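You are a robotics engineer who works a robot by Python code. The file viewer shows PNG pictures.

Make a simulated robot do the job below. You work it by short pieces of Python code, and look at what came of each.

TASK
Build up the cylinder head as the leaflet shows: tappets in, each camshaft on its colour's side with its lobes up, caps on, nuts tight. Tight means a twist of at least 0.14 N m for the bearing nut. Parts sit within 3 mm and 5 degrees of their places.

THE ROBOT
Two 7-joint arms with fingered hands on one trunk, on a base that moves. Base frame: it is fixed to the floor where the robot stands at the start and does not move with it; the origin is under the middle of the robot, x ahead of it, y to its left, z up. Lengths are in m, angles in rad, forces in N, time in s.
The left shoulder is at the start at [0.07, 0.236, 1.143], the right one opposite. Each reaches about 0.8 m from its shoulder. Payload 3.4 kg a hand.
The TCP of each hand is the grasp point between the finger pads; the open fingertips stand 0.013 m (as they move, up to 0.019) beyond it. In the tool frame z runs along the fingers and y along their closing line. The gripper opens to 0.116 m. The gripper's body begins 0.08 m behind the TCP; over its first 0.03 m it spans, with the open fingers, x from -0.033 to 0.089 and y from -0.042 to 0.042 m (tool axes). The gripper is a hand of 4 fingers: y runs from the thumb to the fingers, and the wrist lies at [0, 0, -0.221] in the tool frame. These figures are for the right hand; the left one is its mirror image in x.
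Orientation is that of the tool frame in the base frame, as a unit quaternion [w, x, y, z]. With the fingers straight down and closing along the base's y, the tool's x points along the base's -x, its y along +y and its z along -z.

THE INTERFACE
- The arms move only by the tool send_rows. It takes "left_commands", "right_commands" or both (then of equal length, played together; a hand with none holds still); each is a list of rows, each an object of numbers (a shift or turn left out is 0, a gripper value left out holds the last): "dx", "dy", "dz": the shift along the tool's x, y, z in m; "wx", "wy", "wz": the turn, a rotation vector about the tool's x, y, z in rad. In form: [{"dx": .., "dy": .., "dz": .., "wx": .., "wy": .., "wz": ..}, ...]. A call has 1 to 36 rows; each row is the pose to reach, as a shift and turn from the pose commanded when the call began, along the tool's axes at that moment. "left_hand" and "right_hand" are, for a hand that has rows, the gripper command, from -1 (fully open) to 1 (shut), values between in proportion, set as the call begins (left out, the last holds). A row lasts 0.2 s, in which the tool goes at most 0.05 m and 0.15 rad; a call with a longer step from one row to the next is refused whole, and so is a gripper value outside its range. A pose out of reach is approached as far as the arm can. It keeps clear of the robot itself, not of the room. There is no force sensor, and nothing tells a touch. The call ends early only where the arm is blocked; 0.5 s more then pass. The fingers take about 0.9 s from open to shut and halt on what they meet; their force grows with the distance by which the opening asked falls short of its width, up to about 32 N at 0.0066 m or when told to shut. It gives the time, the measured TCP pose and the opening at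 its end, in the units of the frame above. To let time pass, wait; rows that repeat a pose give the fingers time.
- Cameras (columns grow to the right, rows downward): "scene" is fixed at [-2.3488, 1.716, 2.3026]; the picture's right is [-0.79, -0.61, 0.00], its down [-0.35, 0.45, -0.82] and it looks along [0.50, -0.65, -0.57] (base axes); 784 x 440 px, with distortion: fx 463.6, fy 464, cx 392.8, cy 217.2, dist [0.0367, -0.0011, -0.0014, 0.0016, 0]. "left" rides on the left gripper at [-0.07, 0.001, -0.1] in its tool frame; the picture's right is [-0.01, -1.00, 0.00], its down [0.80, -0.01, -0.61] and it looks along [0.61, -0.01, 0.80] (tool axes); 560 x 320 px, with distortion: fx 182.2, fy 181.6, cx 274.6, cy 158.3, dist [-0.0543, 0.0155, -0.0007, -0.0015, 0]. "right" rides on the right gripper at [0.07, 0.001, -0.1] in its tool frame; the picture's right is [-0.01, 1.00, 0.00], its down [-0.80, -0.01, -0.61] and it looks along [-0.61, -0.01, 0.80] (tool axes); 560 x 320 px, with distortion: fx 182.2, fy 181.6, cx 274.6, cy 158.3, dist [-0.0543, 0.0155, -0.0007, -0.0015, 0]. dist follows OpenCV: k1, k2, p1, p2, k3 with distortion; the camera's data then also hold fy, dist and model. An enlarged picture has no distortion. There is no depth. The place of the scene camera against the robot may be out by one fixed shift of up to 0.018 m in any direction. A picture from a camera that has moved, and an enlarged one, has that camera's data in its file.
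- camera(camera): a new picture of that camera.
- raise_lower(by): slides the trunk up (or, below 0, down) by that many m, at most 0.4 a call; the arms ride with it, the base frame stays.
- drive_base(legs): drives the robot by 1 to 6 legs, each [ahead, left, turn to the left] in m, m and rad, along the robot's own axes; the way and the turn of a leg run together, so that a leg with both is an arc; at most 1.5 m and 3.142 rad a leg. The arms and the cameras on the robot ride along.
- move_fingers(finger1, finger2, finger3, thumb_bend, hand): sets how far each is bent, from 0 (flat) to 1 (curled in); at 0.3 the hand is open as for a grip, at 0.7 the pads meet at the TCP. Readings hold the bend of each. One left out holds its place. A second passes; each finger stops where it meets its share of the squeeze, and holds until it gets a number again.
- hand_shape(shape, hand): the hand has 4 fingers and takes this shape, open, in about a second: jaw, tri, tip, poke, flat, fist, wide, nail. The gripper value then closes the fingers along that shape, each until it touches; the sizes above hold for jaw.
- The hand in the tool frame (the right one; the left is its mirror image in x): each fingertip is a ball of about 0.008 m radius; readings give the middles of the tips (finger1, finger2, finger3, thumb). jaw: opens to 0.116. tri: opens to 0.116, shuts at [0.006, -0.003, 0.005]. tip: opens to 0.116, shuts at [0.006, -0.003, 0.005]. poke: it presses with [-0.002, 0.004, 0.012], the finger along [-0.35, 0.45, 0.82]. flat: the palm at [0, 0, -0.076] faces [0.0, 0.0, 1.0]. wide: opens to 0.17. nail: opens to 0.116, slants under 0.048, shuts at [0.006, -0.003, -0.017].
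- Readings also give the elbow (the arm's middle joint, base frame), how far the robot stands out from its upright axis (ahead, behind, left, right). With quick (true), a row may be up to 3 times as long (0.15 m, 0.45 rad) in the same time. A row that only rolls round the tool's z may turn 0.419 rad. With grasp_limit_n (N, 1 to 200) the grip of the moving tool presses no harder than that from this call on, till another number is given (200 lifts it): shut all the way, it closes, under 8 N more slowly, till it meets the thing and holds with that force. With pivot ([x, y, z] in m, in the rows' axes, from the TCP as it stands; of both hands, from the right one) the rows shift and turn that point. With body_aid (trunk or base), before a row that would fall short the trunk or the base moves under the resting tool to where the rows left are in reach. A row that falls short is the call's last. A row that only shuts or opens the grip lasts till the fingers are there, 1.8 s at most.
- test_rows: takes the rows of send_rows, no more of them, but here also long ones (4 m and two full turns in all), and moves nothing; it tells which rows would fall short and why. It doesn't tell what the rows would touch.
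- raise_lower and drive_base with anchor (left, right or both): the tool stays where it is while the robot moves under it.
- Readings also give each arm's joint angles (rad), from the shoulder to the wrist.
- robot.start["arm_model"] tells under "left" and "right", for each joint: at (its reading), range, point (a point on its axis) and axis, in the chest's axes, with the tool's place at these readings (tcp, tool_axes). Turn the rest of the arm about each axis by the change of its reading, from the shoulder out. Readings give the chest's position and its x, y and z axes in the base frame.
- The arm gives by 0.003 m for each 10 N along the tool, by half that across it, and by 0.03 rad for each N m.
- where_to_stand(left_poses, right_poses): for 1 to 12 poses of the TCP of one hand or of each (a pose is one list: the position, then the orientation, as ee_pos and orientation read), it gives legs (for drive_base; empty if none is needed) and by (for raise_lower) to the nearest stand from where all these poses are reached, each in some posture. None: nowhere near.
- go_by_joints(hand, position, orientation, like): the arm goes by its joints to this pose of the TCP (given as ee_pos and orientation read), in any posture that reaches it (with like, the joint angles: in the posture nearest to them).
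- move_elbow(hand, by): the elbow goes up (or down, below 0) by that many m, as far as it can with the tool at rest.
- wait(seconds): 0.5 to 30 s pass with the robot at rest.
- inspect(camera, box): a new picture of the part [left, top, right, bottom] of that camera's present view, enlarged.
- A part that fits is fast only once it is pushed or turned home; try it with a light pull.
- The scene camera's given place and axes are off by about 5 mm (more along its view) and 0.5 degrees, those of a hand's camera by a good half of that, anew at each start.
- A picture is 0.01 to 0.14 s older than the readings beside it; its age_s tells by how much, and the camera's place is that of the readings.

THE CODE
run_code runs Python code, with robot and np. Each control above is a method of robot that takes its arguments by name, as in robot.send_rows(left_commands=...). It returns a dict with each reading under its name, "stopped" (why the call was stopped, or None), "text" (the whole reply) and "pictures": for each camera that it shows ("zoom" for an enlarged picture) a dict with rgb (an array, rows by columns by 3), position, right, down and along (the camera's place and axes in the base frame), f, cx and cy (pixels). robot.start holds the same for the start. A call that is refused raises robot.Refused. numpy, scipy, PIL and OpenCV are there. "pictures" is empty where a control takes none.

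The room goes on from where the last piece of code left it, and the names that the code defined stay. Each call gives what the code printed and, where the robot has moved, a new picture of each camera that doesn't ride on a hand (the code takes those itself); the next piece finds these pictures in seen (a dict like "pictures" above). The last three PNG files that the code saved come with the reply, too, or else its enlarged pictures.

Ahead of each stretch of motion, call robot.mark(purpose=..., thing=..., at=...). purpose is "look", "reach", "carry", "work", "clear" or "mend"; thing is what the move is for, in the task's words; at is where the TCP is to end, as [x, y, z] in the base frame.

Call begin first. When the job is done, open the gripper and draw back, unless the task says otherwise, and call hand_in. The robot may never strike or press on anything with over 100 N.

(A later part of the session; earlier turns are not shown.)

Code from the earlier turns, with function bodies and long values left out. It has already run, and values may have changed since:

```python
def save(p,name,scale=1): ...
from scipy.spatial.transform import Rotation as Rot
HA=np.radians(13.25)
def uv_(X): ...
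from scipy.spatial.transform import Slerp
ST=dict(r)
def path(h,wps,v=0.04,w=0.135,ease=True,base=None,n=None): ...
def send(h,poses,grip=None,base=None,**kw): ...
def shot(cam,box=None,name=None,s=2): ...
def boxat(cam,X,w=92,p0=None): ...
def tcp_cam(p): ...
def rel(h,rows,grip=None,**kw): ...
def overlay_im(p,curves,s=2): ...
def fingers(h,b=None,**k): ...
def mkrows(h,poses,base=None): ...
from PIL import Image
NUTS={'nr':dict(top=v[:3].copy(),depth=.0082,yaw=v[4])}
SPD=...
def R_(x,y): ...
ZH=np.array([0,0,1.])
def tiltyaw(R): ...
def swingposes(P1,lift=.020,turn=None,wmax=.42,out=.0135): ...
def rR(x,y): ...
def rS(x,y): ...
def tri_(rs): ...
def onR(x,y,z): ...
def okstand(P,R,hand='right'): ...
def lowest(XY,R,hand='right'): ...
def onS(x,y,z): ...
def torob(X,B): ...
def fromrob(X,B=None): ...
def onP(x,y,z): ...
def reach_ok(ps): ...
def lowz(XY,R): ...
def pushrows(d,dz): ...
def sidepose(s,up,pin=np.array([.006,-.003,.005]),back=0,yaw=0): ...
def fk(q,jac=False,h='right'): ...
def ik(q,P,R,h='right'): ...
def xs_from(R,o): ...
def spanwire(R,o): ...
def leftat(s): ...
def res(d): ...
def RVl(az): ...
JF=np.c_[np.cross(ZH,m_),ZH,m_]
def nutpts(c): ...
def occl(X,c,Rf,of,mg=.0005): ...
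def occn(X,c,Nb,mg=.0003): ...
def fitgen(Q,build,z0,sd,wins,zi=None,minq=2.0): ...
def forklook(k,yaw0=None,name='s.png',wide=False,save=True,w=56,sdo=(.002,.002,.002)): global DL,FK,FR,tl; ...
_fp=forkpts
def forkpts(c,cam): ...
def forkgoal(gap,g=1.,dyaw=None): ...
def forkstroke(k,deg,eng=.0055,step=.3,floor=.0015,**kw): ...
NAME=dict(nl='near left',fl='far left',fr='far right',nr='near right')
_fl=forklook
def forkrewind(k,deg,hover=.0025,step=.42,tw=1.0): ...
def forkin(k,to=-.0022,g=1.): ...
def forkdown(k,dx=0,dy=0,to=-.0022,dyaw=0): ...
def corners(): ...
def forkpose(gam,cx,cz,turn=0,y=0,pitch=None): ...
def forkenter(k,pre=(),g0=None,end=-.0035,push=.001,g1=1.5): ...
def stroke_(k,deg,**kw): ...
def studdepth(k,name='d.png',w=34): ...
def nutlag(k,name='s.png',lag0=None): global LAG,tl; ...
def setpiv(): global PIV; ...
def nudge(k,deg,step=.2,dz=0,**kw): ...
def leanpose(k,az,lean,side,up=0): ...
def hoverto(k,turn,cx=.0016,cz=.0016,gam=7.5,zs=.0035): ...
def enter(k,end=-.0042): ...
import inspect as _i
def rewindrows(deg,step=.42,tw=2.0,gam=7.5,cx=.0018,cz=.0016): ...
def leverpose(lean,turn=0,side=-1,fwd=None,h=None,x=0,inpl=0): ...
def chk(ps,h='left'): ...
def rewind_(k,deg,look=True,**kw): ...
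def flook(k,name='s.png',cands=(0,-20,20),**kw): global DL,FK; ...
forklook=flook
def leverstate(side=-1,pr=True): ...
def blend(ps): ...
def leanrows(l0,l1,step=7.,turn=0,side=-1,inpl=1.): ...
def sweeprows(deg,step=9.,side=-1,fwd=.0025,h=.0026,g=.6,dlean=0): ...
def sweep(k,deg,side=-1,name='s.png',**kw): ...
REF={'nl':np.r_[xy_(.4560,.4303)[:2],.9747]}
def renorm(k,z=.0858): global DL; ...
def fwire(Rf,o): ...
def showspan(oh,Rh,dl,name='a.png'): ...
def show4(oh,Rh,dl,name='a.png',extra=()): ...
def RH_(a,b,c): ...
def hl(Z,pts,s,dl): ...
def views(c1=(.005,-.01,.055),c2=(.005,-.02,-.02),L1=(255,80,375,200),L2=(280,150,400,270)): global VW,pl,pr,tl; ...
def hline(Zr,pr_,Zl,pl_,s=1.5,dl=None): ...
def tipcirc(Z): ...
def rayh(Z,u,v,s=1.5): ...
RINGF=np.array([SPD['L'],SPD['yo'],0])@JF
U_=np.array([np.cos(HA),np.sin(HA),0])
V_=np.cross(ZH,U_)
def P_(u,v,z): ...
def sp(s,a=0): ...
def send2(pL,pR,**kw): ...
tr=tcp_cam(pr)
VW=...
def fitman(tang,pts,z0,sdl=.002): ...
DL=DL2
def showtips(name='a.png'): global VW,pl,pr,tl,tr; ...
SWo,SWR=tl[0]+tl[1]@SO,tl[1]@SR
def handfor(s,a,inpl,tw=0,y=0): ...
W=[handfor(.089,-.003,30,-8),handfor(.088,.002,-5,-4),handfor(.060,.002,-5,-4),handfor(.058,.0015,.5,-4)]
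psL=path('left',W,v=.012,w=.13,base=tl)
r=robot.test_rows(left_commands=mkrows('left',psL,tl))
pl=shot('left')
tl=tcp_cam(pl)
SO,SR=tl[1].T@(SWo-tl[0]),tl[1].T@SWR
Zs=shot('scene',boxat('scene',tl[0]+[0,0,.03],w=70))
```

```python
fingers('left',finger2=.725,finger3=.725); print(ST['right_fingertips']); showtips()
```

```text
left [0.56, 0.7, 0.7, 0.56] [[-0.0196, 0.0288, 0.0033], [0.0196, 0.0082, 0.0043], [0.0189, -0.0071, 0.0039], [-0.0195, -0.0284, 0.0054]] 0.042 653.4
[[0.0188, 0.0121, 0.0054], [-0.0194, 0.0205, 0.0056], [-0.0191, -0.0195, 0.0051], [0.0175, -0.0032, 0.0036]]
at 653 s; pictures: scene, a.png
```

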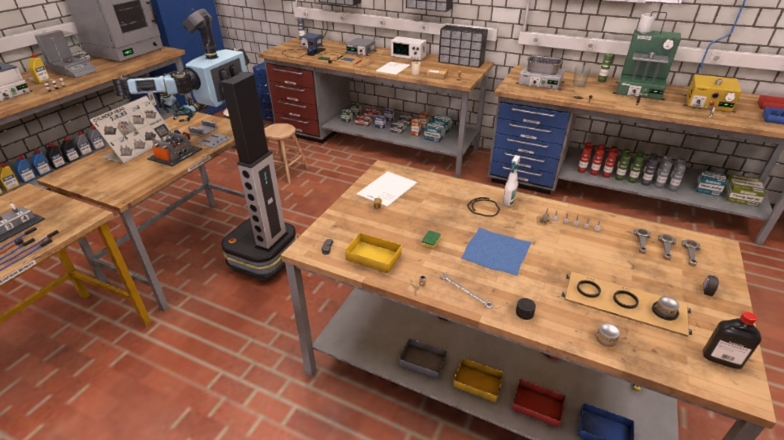

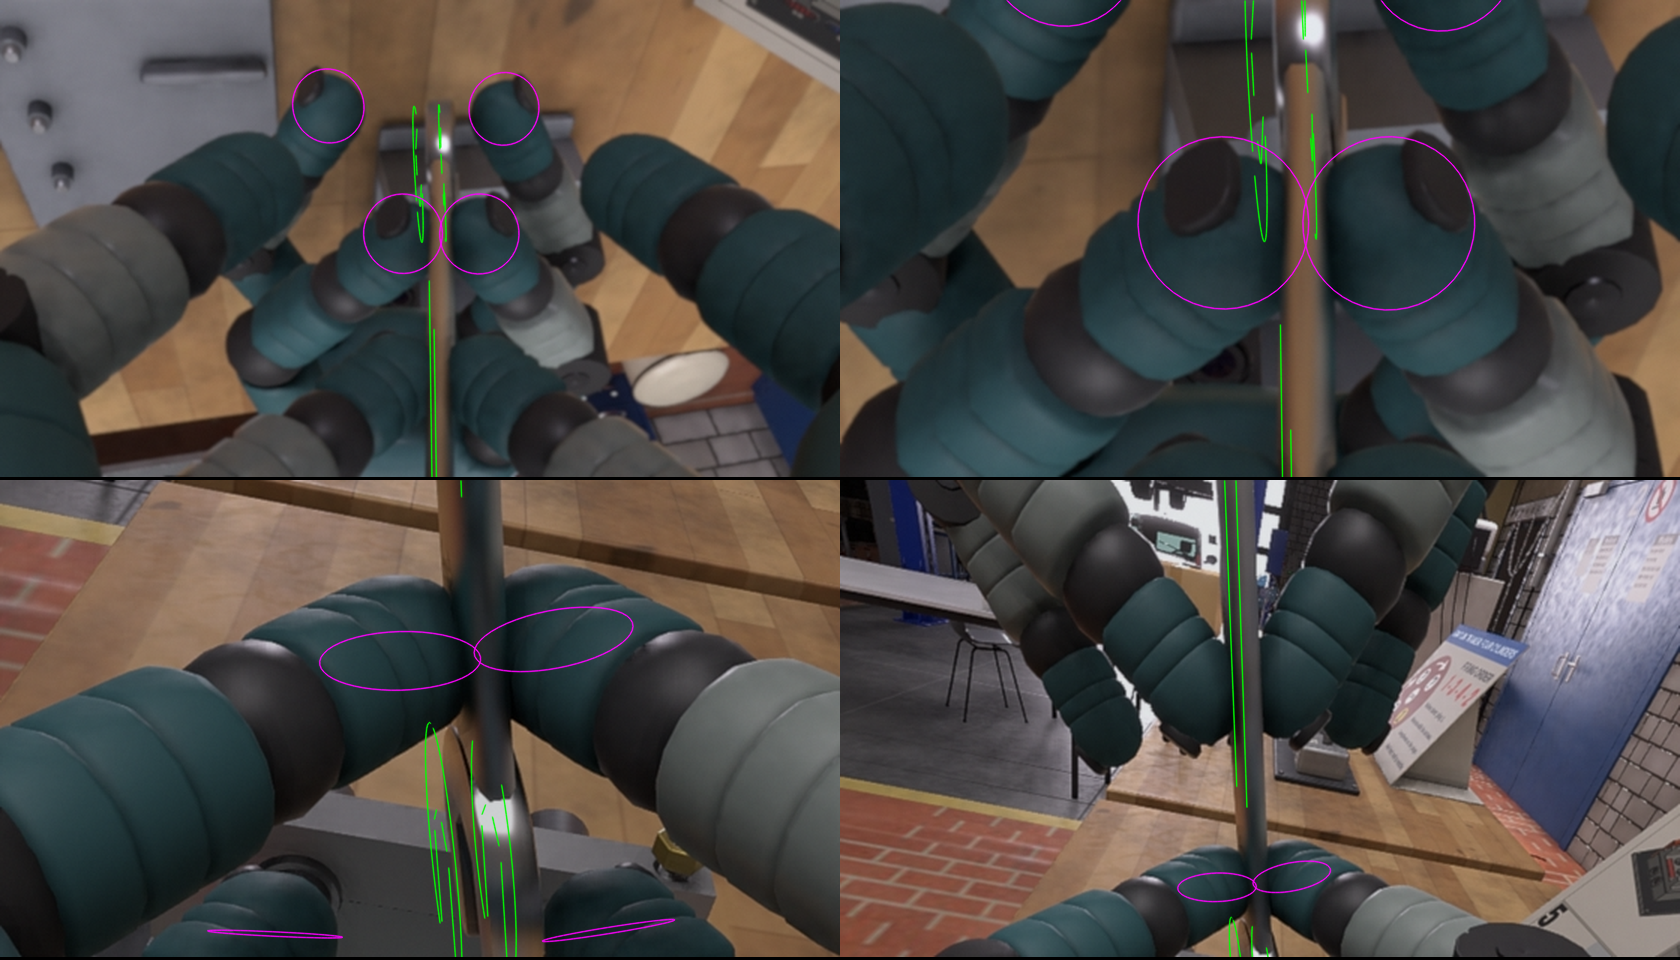

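```python
FK=dict(o=np.array([.0072,.0003,.0605]),R=RH_(0,.5,0))
RRo=np.c_[ZH,U_,V_]; PRo=P_(.505,.14,1.085)
def hoverpose(k,az,up,gam=7.5,Nb=None):
    "hand pose with the jaw's tips 'up' over the nut's top, camera toward az"
    Nb=NUTS[k]['top']-[0,0,NUTS[k]['depth']] if Nb is None else Nb
    Rf=RVl(az)@Rot.from_rotvec([0,np.radians(gam),0]).as_matrix(); Rl=Rf@FK['R'].T
    return Nb+DL+ZH*(.0065+up)-Rf@[0,0,.01095]-Rl@FK['o'],Rl
NUTS['nl']['top']=REF['nl']+[0,0,NUTS['nl']['depth']]; print(np.degrees(NUTS['nl']['yaw']-HA)%60)
E=hoverpose('nl',140,.012)
mid=(E[0]*.75+tl[0]*.25); mid[2]=E[0][2]+.03
psL=[tl]*3+path('left',[(mid,Slerp([0,1],Rot.from_matrix([tl[1],E[1]]))(.8).as_matrix()),E],v=.028,w=.13,base=tl)
psR=[tr]+path('right',[(tr[0]-tr[1][:,2]*.035,tr[1]),(PRo,RRo)],base=tr,n=len(psL)-1)
print(len(psL),np.round([uv_(p+R@FK['o']) for p,R in psL[2:]],3))
robot.mark(purpose='carry',thing='spanner to bearing nut (%s)'%NAME['nl'],at=[float(a) for a in E[0]])
send2(psL,psR,right_hand=-1)
pl=shot('left'); pr=shot('right'); tl=tcp_cam(pl); tr=tcp_cam(pr); save(pr,'a.png',2.5)
```

```text
20.277458518811358
11 [[0.511 0.272 1.079]
 [0.507 0.285 1.078]
 [0.5   0.308 1.073]
 [0.492 0.33  1.065]
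 [0.485 0.353 1.054]
 [0.476 0.376 1.043]
 [0.467 0.399 1.03 ]
 [0.459 0.42  1.012]
 [0.455 0.429 1.004]]
657.9 [[-0.0196, 0.0288, 0.0033], [0.0196, 0.0082, 0.0043], [0.0189, -0.0071, 0.0039], [-0.0195, -0.0284, 0.0054]] [[0.0188, 0.0666, 0.0053], [-0.0188, 0.0656, 0.0039], [-0.0185, -0.0661, 0.0052], [0.0193, -0.065, 0.004]]
at 658 s; pictures: scene, a.png
```

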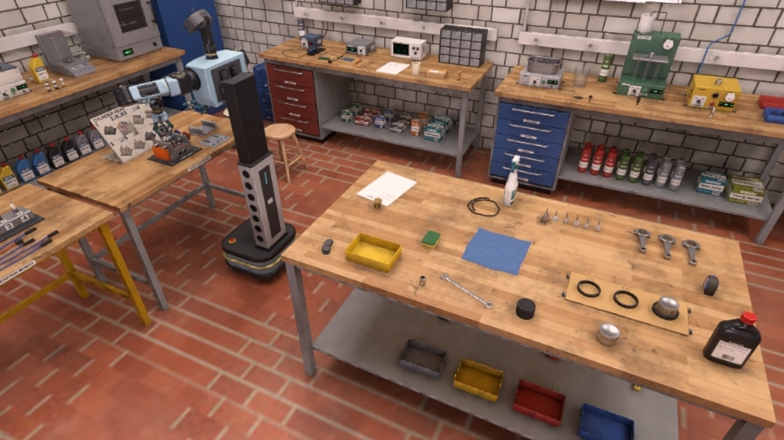

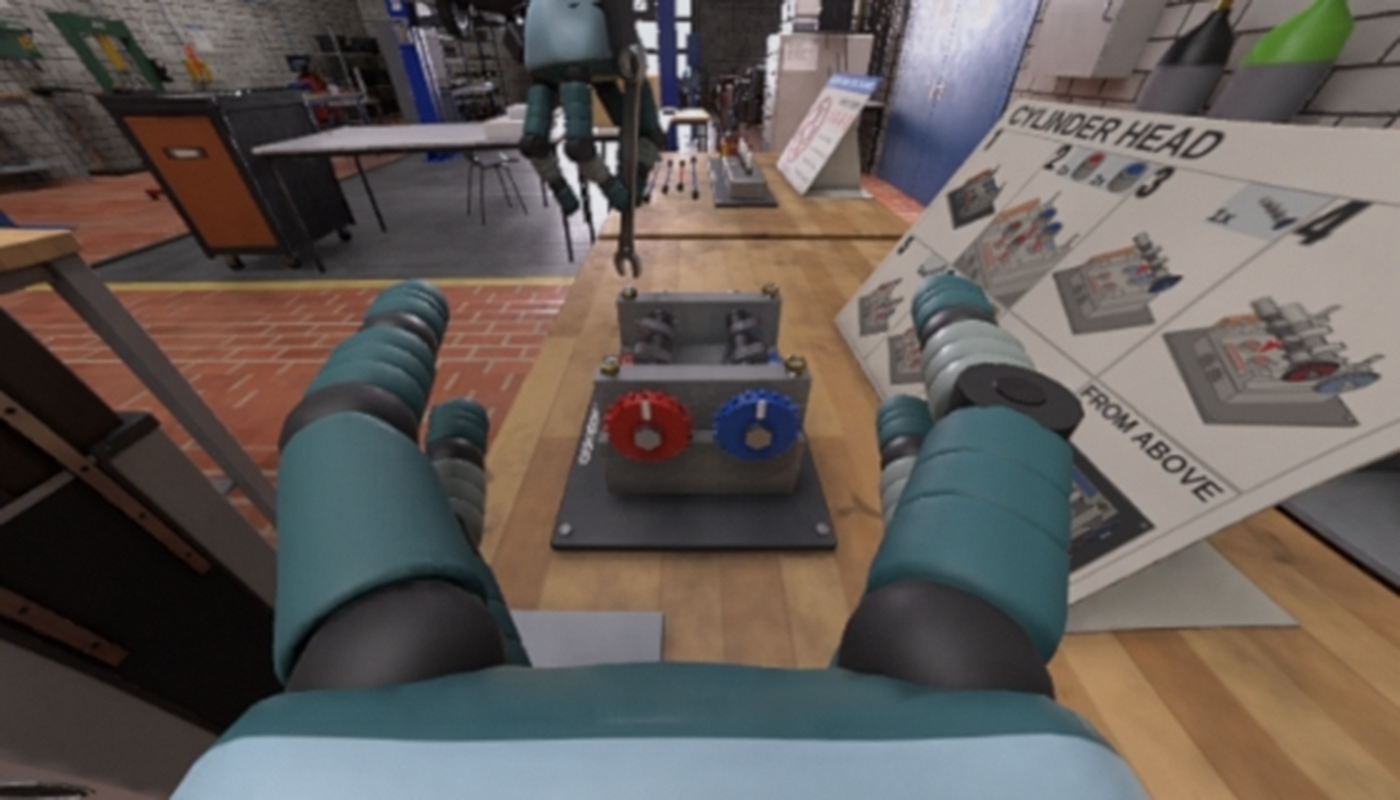

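```python
src=_i.getsource(_fl).replace('def forklook(','def _fl(').replace("mid+[0,0,.008],w=w","mid+[0,0,.017],w=w").replace('w=56,','w=76,').replace("boxat('left',mid+DL,w=66","boxat('left',mid+DL,w=76")
exec(src)
src=_i.getsource(_fp).replace('def forkpts(','def _fp(').replace("seg((.038,SPD['yo']+s*.0072,0),(.062,SPD['yo']+s*.0069,0),10,.02)","seg((.034,SPD['yo']+s*.0073,0),(.048,SPD['yo']+s*.0071,0),8,.02)")
exec(src)
def _fl1(k,**kw):
    y=FK['o'][1]; w=Rot.from_matrix(FK['R']).as_rotvec(); w[0]=(-y+np.mean(ST['left_fingertips'][1:3],0)[1])/.057; FK['R']=Rot.from_rotvec(w).as_matrix(); return _fl(k,**kw)
forklook('nl',wide=True); corners()
def gripstate():
    pin=np.mean(ST['left_fingertips'][1:3],0); q=JF@(FK['R'].T@(pin-FK['o'])); print('   pinch at s %.1f, handle %.1f toward +x | ring at'%(q[0]*1e3,(q[1]-SPD['yo'])*1e3),np.round((FK['o']+FK['R']@RINGF)*1e3,1))
gripstate()
Z=shot('right',boxat('right',tl[0]+tl[1]@[.03,0,-.045]-DL,w=110)); Image.fromarray(overlay_im(Z,fwire(FR['Rf'],FR['o']-DL),2)).save('a.png')
```

```text
nl score 170 [41, 77, 36, 16] | nut base [0.4545 0.4295 0.9759] flats 20.8 | nut from jaw: x 1.33 y 3.81, tips over nut top 11.56, dyaw -1.1 | jaw tilt x 8.0 y -0.3 | in hand [ 6.38 -0.08 62.05] rot [ 0.6  0.9 -2.1] | DL [ 1.9 -1.4 -0.2]
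   low prong: 0.87 outside its flat, height 9.39 | high prong: -0.56 outside, height 11.26 | y -3.82
   pinch at s 59.3, handle -0.6 toward +x | ring at [ 41.6   0.1 -84.2]
at 658 s; pictures: s.png, a.png
```

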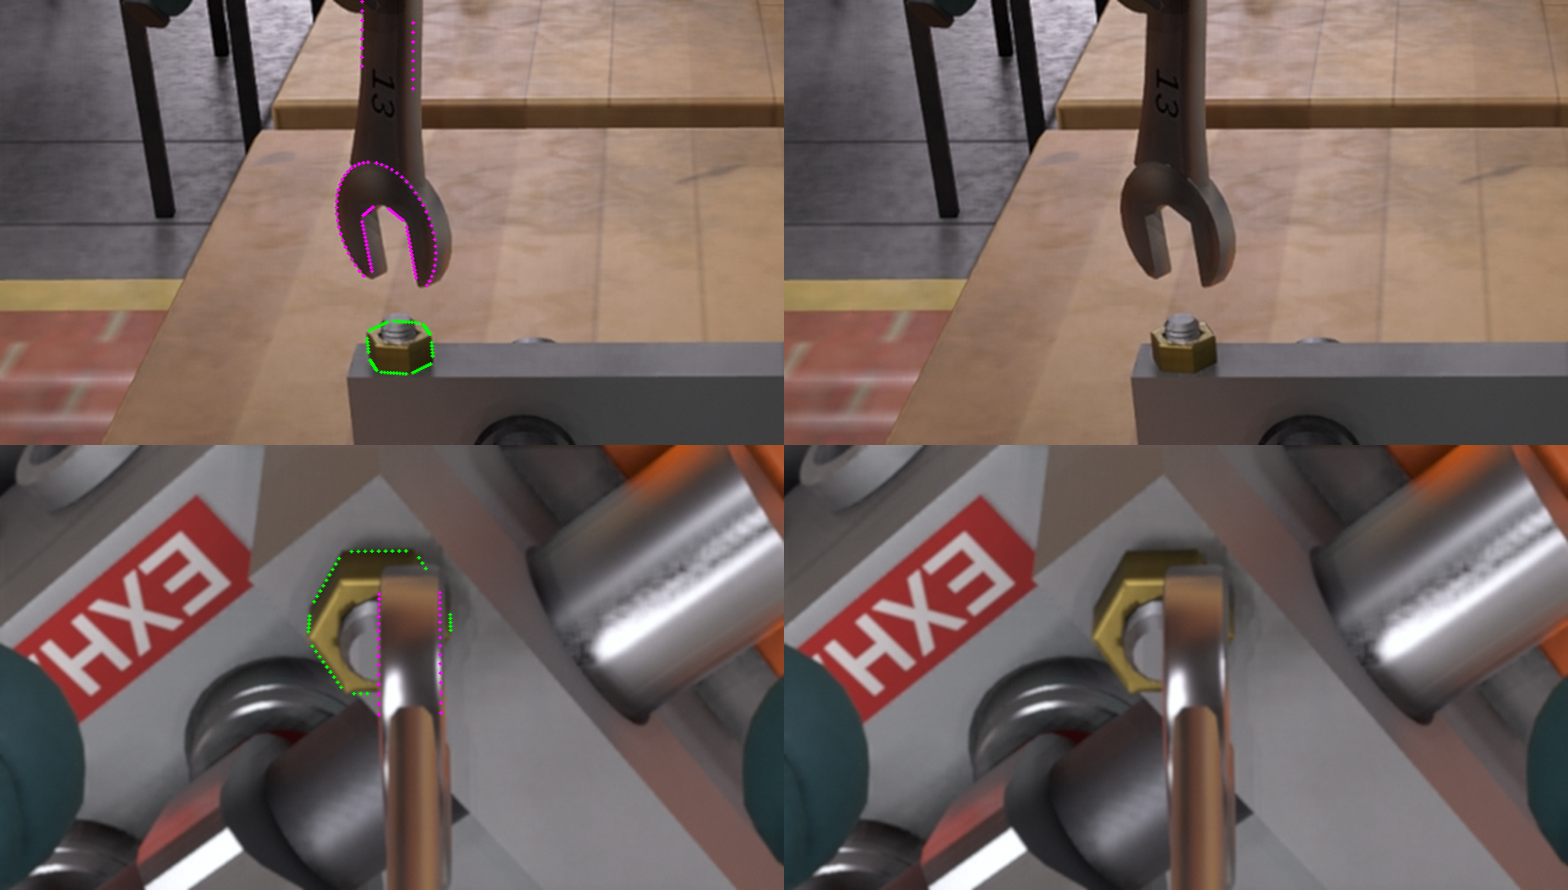

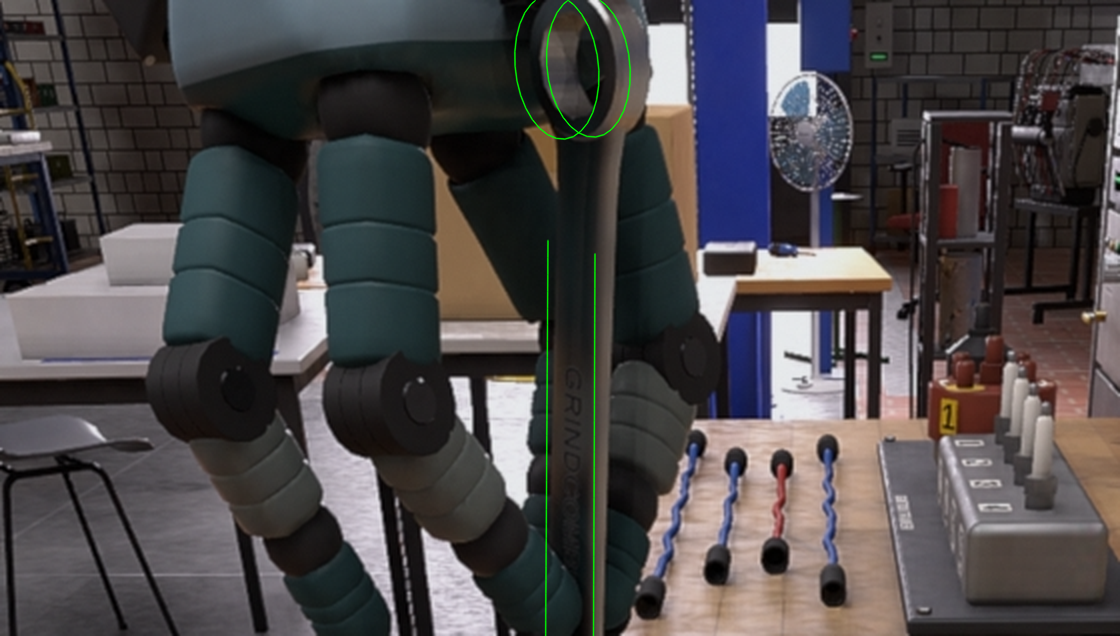

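```python
src2=src.replace("seg((.034,SPD['yo']+s*.0073,0),(.048,SPD['yo']+s*.0071,0),8,.02)","seg((.034,SPD['yo']+s*.0071,np.sign(c[0]*c[1])*s*.0011),(.048,SPD['yo']+s*.0069,np.sign(c[0]*c[1])*s*.0011),8,.02)")
exec(src2)
FK['R']=RH_(0,-.8,-1.5); forklook('nl',name=None); gripstate()
REF['nl']=FR['Nb'].copy()
hoverto('nl',0,cx=.0018); gripstate()
```

```text
nl score 172 [42, 80, 36, 15] | nut base [0.4546 0.4288 0.9762] flats 20.7 | nut from jaw: x 1.60 y 3.91, tips over nut top 11.40, dyaw -1.5 | jaw tilt x 6.3 y -0.2 | in hand [ 6.38 -0.14 62.48] rot [ 0.5 -0.8 -2.4] | DL [ 1.8 -0.8 -0.8]
   pinch at s 59.6, handle 1.4 toward +x | ring at [ 46.   -0.5 -82.6]
   low prong: 1.33 outside its flat, height 9.42 | high prong: -0.98 outside, height 10.89 | y -3.90
t 659.1 [1.532, 1.091, -2.049, 2.244, -2.007, 1.068, 2.1]
nl score 174 [42, 78, 36, 19] | nut base [0.4547 0.4285 0.9763] flats 21.3 | nut from jaw: x 2.17 y -0.52, tips over nut top 4.18, dyaw 0.6 | jaw tilt x 7.2 y -0.8 | in hand [ 6.45 -0.05 62.35] rot [ 0.7 -1.  -2.3] | DL [ 1.  -0.4 -0.5]
   low prong: 1.71 outside its flat, height 2.09 | high prong: -1.38 outside, height 3.78 | y 0.43
   pinch at s 59.5, handle 1.6 toward +x | ring at [ 46.5   0.3 -82.6]
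at 659 s; pictures: scene, s.png
```

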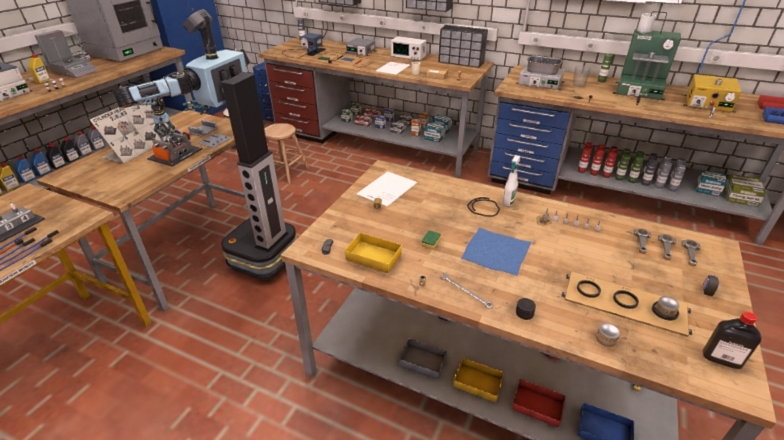

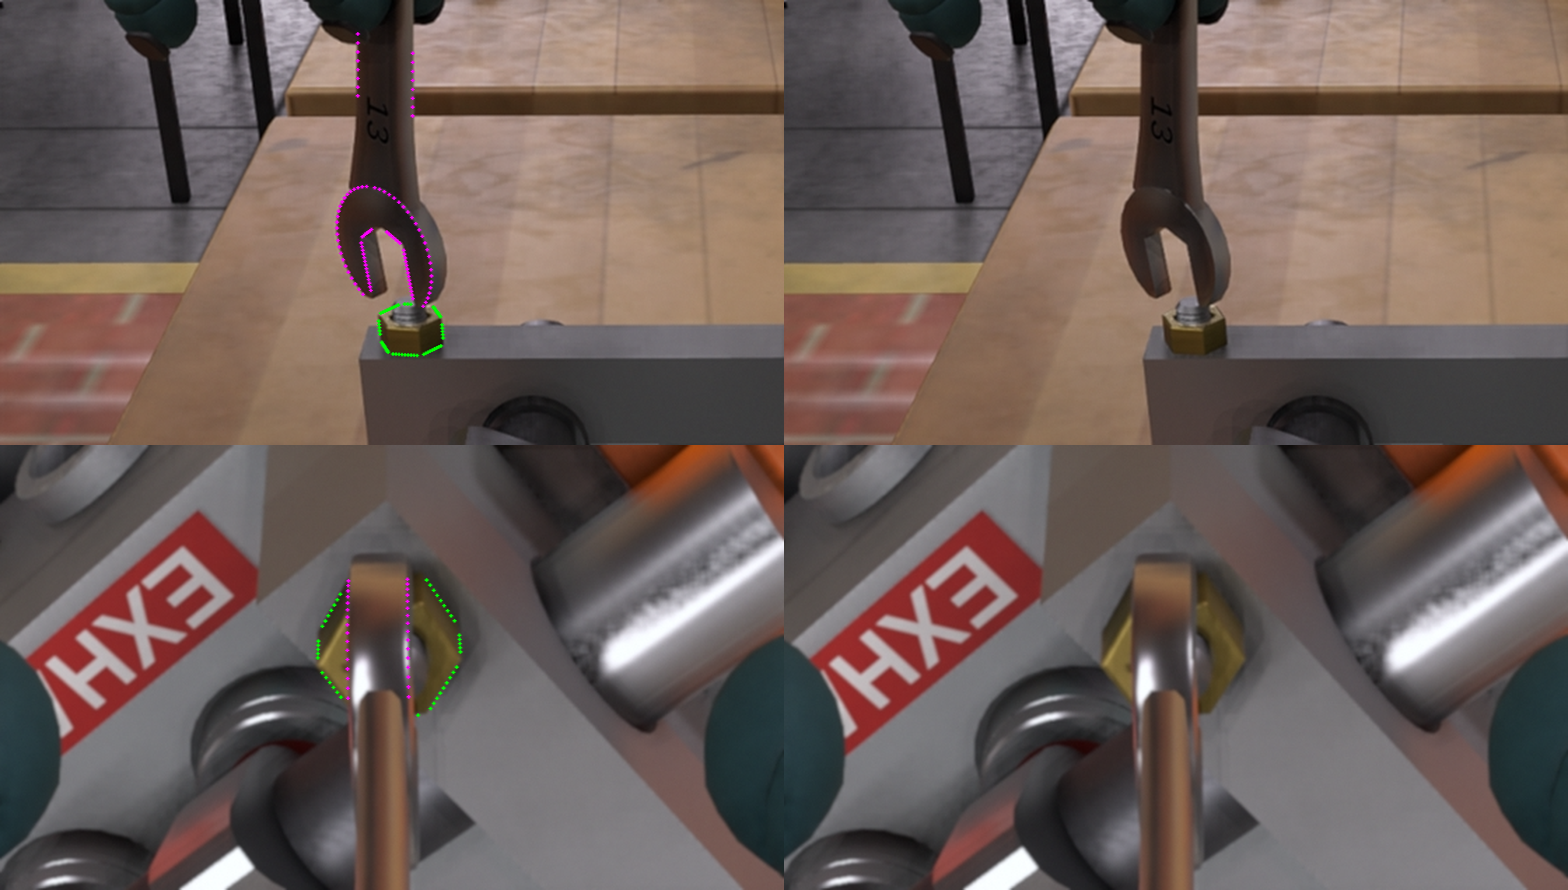

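```python
ok=enter('nl'); print(ok); gripstate()
```

```text
low prong: 1.71 outside its flat, height 2.09 | high prong: -1.38 outside, height 3.78 | y 0.43
t 661.5
nl score 149 [26, 64, 40, 20] | nut base [0.4555 0.428  0.9743] flats 21.1 | nut from jaw: x -0.97 y -1.28, tips over nut top -2.45, dyaw -0.0 | jaw tilt x -0.5 y -0.4 | in hand [ 5.95  0.   62.  ] rot [ 0.4 -1.5 -1.8] | DL [-0.4  0.3  0.7]
   low prong: -0.71 outside its flat, height -3.64 | high prong: 1.15 outside, height -3.75 | y 1.24
True
   pinch at s 59.3, handle 1.5 toward +x | ring at [ 47.2  -0.3 -82.7]
at 662 s; pictures: scene, s.png
```

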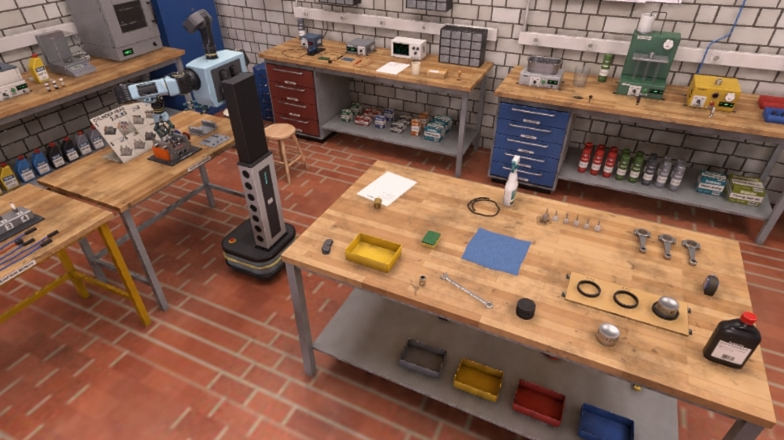

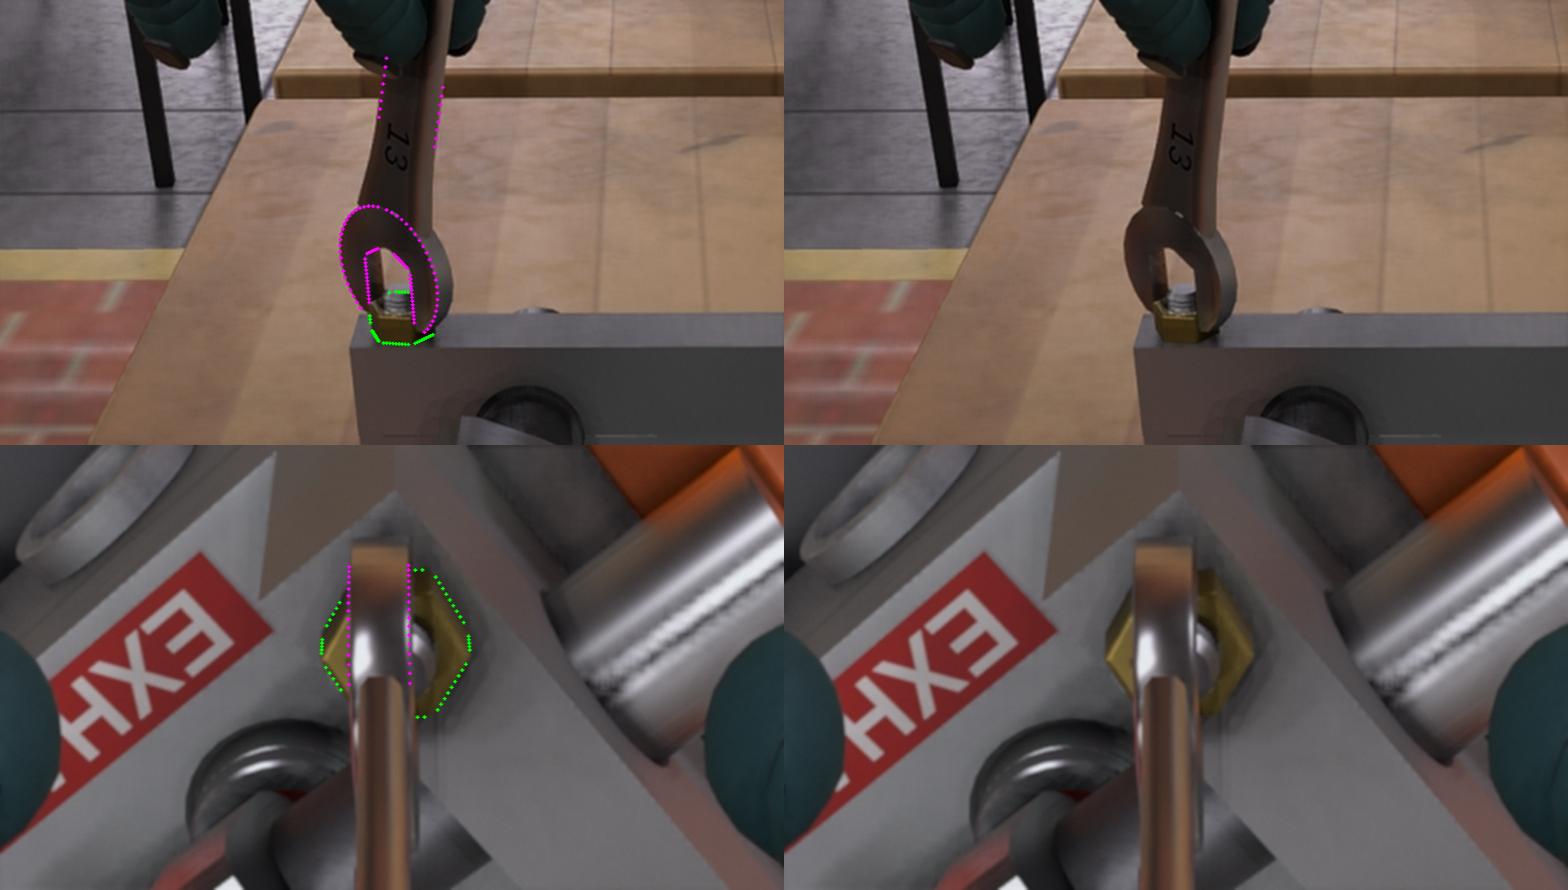

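```python
setpiv(); forkstroke('nl',27,eng=.004,floor=.0029,step=.2); PIV=PIV+np.array([0,-FR['y']*.7,-.001])
nutlag('nl')
```

```text
t 662.9 [1.548, 0.93, -2.049, 2.087, -1.845, 1.136, 1.6] [[0.019, 0.0077, 0.003], [0.019, -0.0082, 0.0029]]
lag 29.4 | flats 21.6 | hand az 112.2 | score 19 | nut in hand [ 5.7  0.7 74.8] | tips [[0.019, 0.0077, 0.003], [0.019, -0.0082, 0.0029]]
at 663 s; pictures: scene, s.png
```

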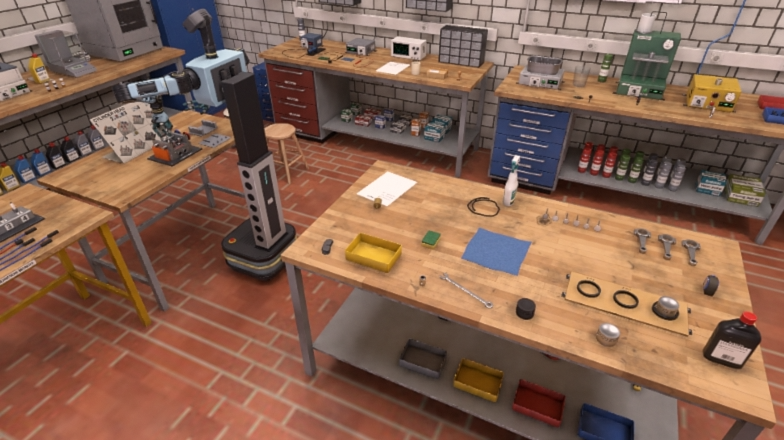

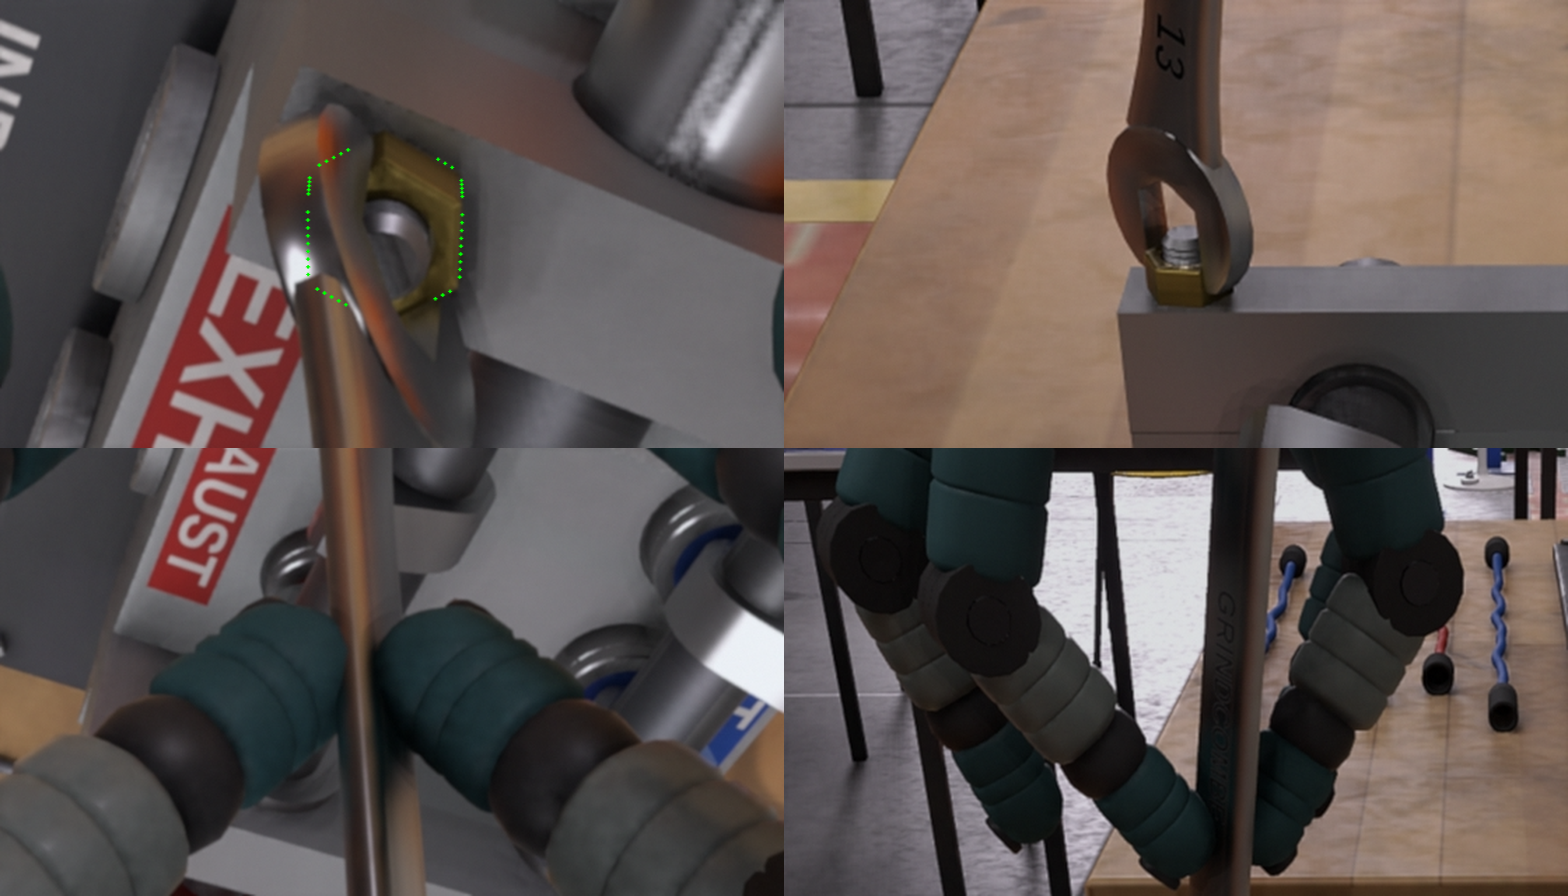

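```python
tl_now=tl; Ro=FR['Rf']@FK['R'].T; tl=(FR['o']-Ro@FK['o'],Ro)
A=FR['axis']+[0,0,.003]; Q=Rot.from_euler('z',-np.radians(27)).as_matrix(); cmd=(A+Q@(tl[0]+FR['yh']*FR['y']*.7-A)+ZH*(.0029-(.0063+FR['gap'])),Q@tl[1])
print(np.round((cmd[0]-tl_now[0])*1e3,1))
wt=np.ones(9); wt[0]=.6; wt[-1]=.45; S=np.r_[0,np.cumsum(wt)/wt.sum()]
raw=[leverpose(45*max(0,(s-.12)/.88),-27+23*min(1,2.2*s),h=.0021+.0009*s) for s in S]
tl=cmd; ps=blend(raw)
r=robot.test_rows(left_commands=mkrows('left',ps,cmd)); print(r['text'][:100],[round(float(Rot.from_matrix(a[1].T@b[1]).magnitude()),2) for a,b in zip([cmd]+ps,ps)])
if r['text'].startswith('every row'):
    robot.mark(purpose='work',thing='bearing nut (%s)'%NAME['nl'],at=[float(a) for a in ps[-1][0]])
    send('left',ps,base=cmd,quick=True); print(ST['time_s'],ST['left_joint angles'])
    NUTS['nl']['yaw']=FR['yaw']; forklook('nl'); leverstate(); gripstate()
```

```text
[-1.5 -0.5 -0.1]
every row is in reach
left fingertips at the last pose, as now bent (base frame): [[0.334, 0.558, 1. [0.07, 0.13, 0.16, 0.16, 0.11, 0.11, 0.11, 0.11, 0.05]
665.4 [1.218, 0.836, -1.801, 1.201, -0.869, 1.393, 0.913]
nl score 144 [31, 77, 28, 8] | nut base [0.4556 0.4279 0.9745] flats 20.9 | nut from jaw: x 0.56 y 1.75, tips over nut top -1.92, dyaw 2.4 | jaw tilt x -1.4 y 40.9 | in hand [ 6.47  1.16 61.92] rot [-0.3 -1.8 -4.5] | DL [-0.9 -1.2  0.1]
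   lever: tips x -0.75 fwd 1.75 h 3.70 | lean 45.4 toward 51 | jaw lag 2.4, hand lag 4.3 | jaw x-axis dips 2.0, hand x-axis dips -2.4 | flats 20.9 | tips y [0.0075, -0.008]
   pinch at s 59.5, handle 3.2 toward +x | ring at [ 48.3  -2.6 -82.5]
at 665 s; pictures: scene, s.png
```

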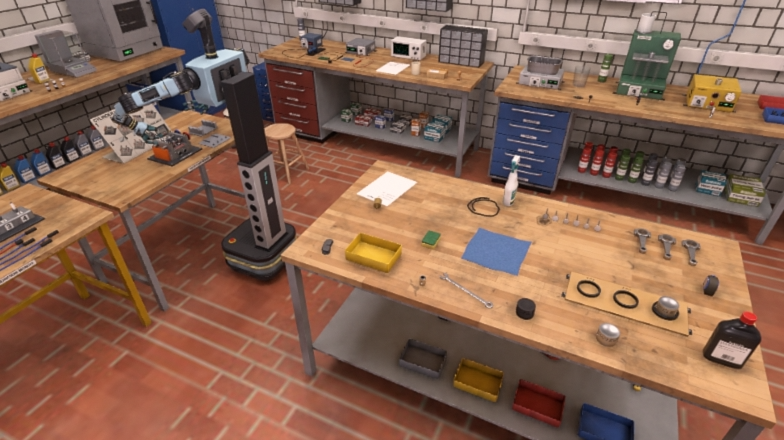

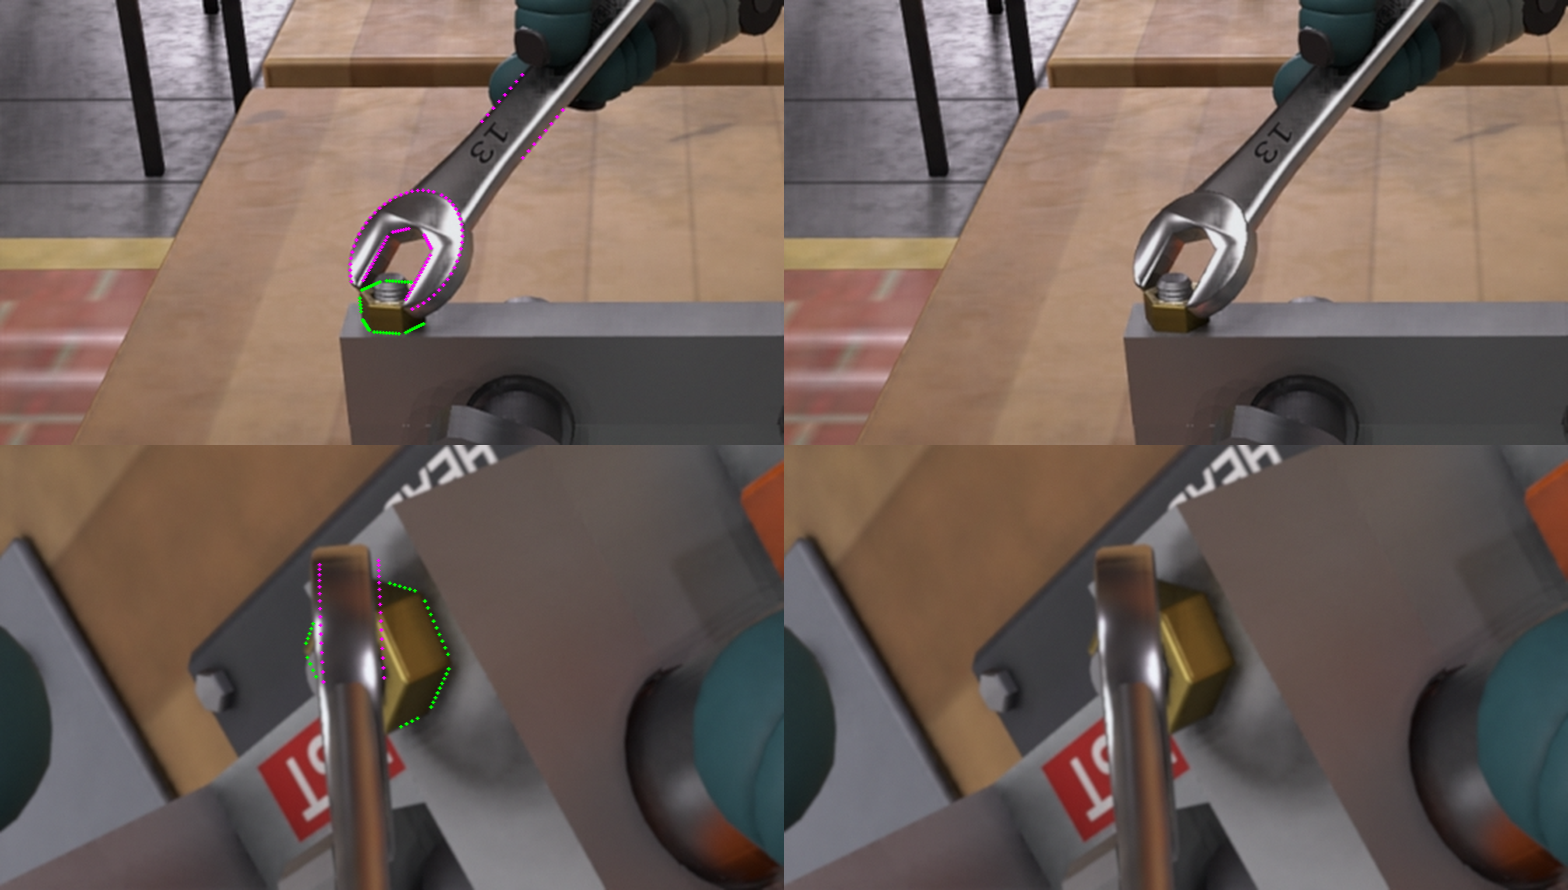

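```python
def sweeprows(deg,step=9.,side=-1,fwd=.0025,h=.0026,g=.6,dlean=0,first=False):
    S=leverstate(side,False); nx=Rot.from_euler('z',np.radians(FR['dyaw'])).as_matrix()@FR['xh']; ny=np.cross(nx,ZH); A=FR['axis']; M=FR['o']+FR['Rf']@[0,0,.01095]
    c=g*(-side*ny*(fwd-S['fwd'])+ZH*(h-S['h'])); n=max(2,int(np.ceil(abs(deg)/step+.9))); wt=np.ones(n); wt[0]=.6; wt[-1]=.5; ps=[(tl[0]+c,tl[1])] if first else []
    for s in np.cumsum(wt)/wt.sum():
        Q=Rot.from_euler('z',-np.radians(deg)*s).as_matrix(); L=Rot.from_rotvec(nx*np.radians(dlean)*side*s).as_matrix()
        ps.append((A+Q@(M+L@(tl[0]-M)+c*(1 if first else min(1,2*s))-A),Q@L@tl[1]))
    return ps
FK['o'][1]=.0018
sweep('nl',12,g=1.3,first=True,step=7); gripstate()
```

```text
t 666.6 [1.227, 0.677, -1.812, 1.025, -0.916, 1.539, 0.775]
nl score 98 [27, 41, 24, 7] | nut base [0.4554 0.4296 0.9765] flats 18.9 | nut from jaw: x 1.30 y -0.80, tips over nut top -1.56, dyaw 14.1 | jaw tilt x -0.6 y 42.3 | in hand [ 9.51  3.78 62.33] rot [-2.  -2.2 -2.2] | DL [-0.8 -2.1 -1. ]
   lever: tips x -2.39 fwd 3.99 h 4.09 | lean 46.6 toward 49 | jaw lag 14.1, hand lag 14.0 | jaw x-axis dips 0.8, hand x-axis dips -2.2 | flats 18.9 | tips y [0.0075, -0.008]
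   nut turned 1.9 of 12.0 | hand off its aim (tool axes, mm) [-4.64 -0.23 -1.22] rot [-0.33  0.11 -0.37]
   pinch at s 59.1, handle 6.7 toward +x | ring at [ 52.5  -2.9 -81.7]
at 667 s; pictures: scene, s.png
```

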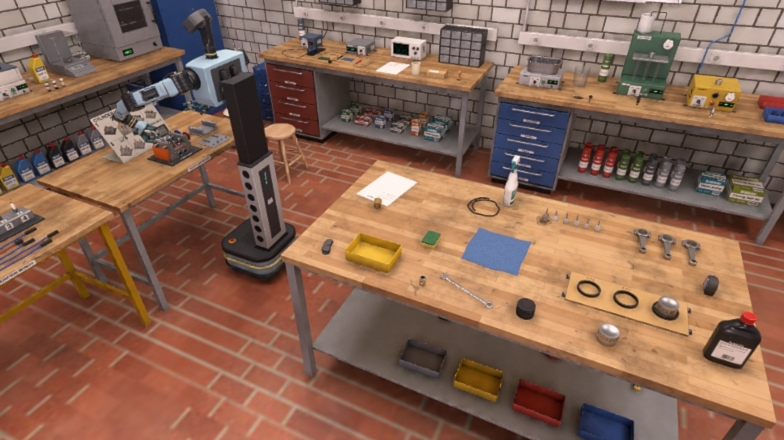

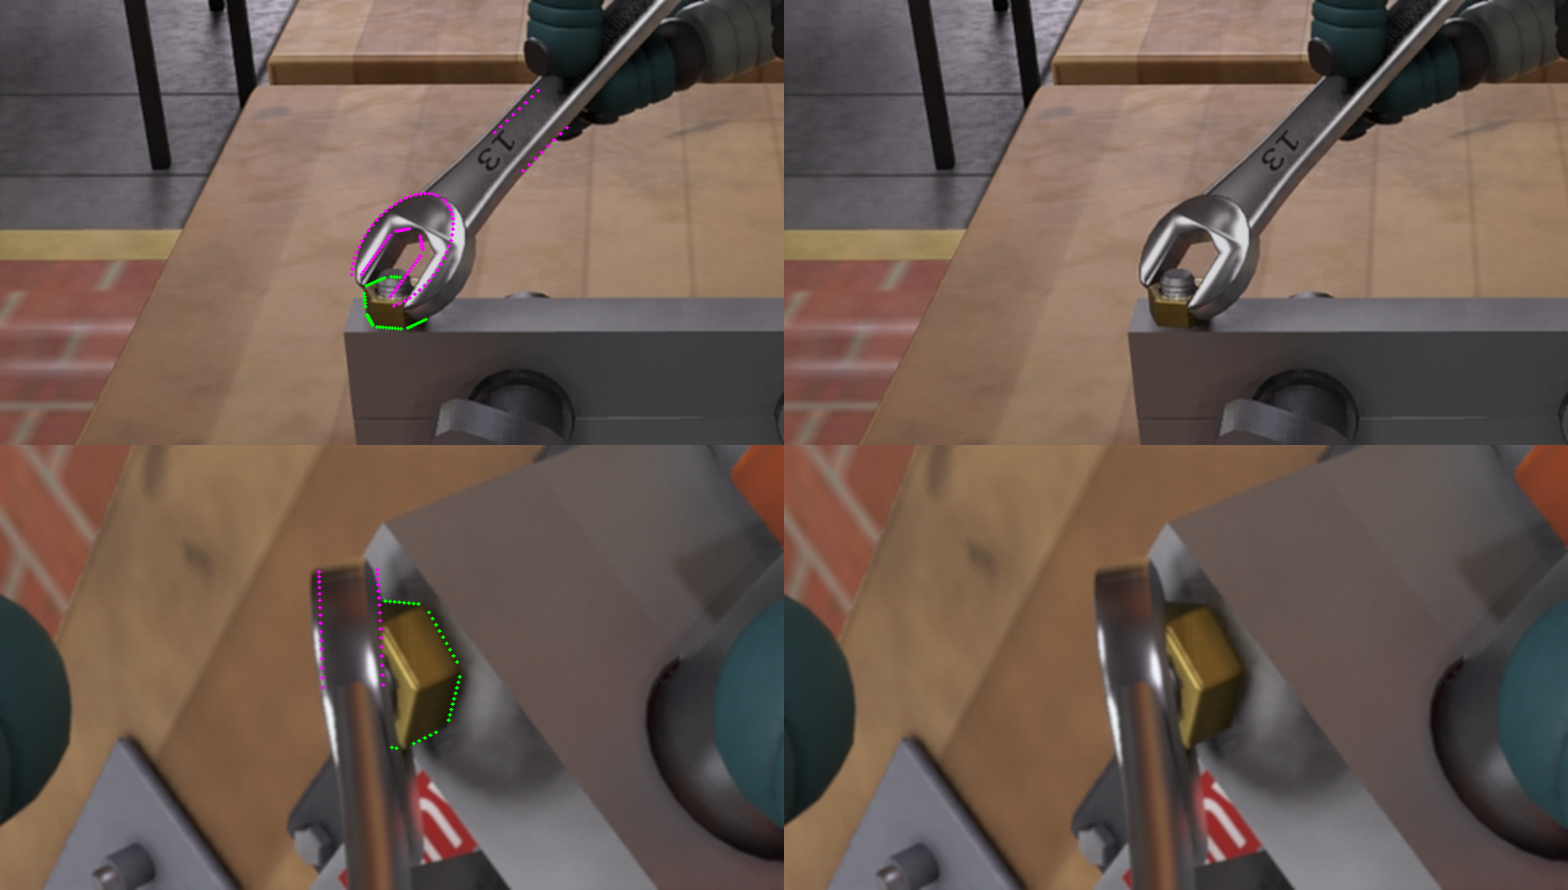

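```python
nx=np.r_[tl[1][:2,0],0]; nx/=np.linalg.norm(nx); ny=np.cross(nx,ZH)
At=np.array([.0063,.0018,.0729])+tl[1].T@(-ny*.0025-ZH*.0026); ax=tl[1].T@ZH
tl0=tl
robot.mark(purpose='clear',thing='bearing nut (%s)'%NAME['nl'],at=ST['left_ee_pos'])
rel('left',[(0,0,0,*(ax*np.radians(a))) for a in (5,10,12)],pivot=[float(a) for a in At])
FK=dict(o=np.array([.0063,.002,.062]),R=RH_(-2,-1.5,-3)); NUTS['nl']['top']=REF['nl']+[0,0,NUTS['nl']['depth']]
forklook('nl',wide=True); leverstate(); gripstate()
Q=Rot.from_euler('z',np.radians(12)).as_matrix(); A=tl0[0]+tl0[1]@At; print('sprang back',np.round(tl[1].T@(tl[0]-(A+Q@(tl0[0]-A)))*1e3,2),ST['time_s'])
```

```text
nl score 138 [23, 69, 28, 19] | nut base [0.4541 0.4284 0.9749] flats 19.3 | nut from jaw: x -0.53 y 0.04, tips over nut top -1.79, dyaw 0.6 | jaw tilt x -1.6 y 41.9 | in hand [ 7.91  2.67 63.62] rot [-1.6 -1.6 -4.7] | DL [ 2.  -2.3 -1.1]
   lever: tips x 0.36 fwd 3.59 h 3.86 | lean 47.0 toward 49 | jaw lag 0.6, hand lag 2.7 | jaw x-axis dips 2.3, hand x-axis dips -2.1 | flats 19.3 | tips y [0.0075, -0.008]
   pinch at s 60.8, handle 4.8 toward +x | ring at [ 49.1  -4.7 -80.9]
sprang back [5.92 0.17 0.42] 667.7
at 668 s; pictures: scene, s.png
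```

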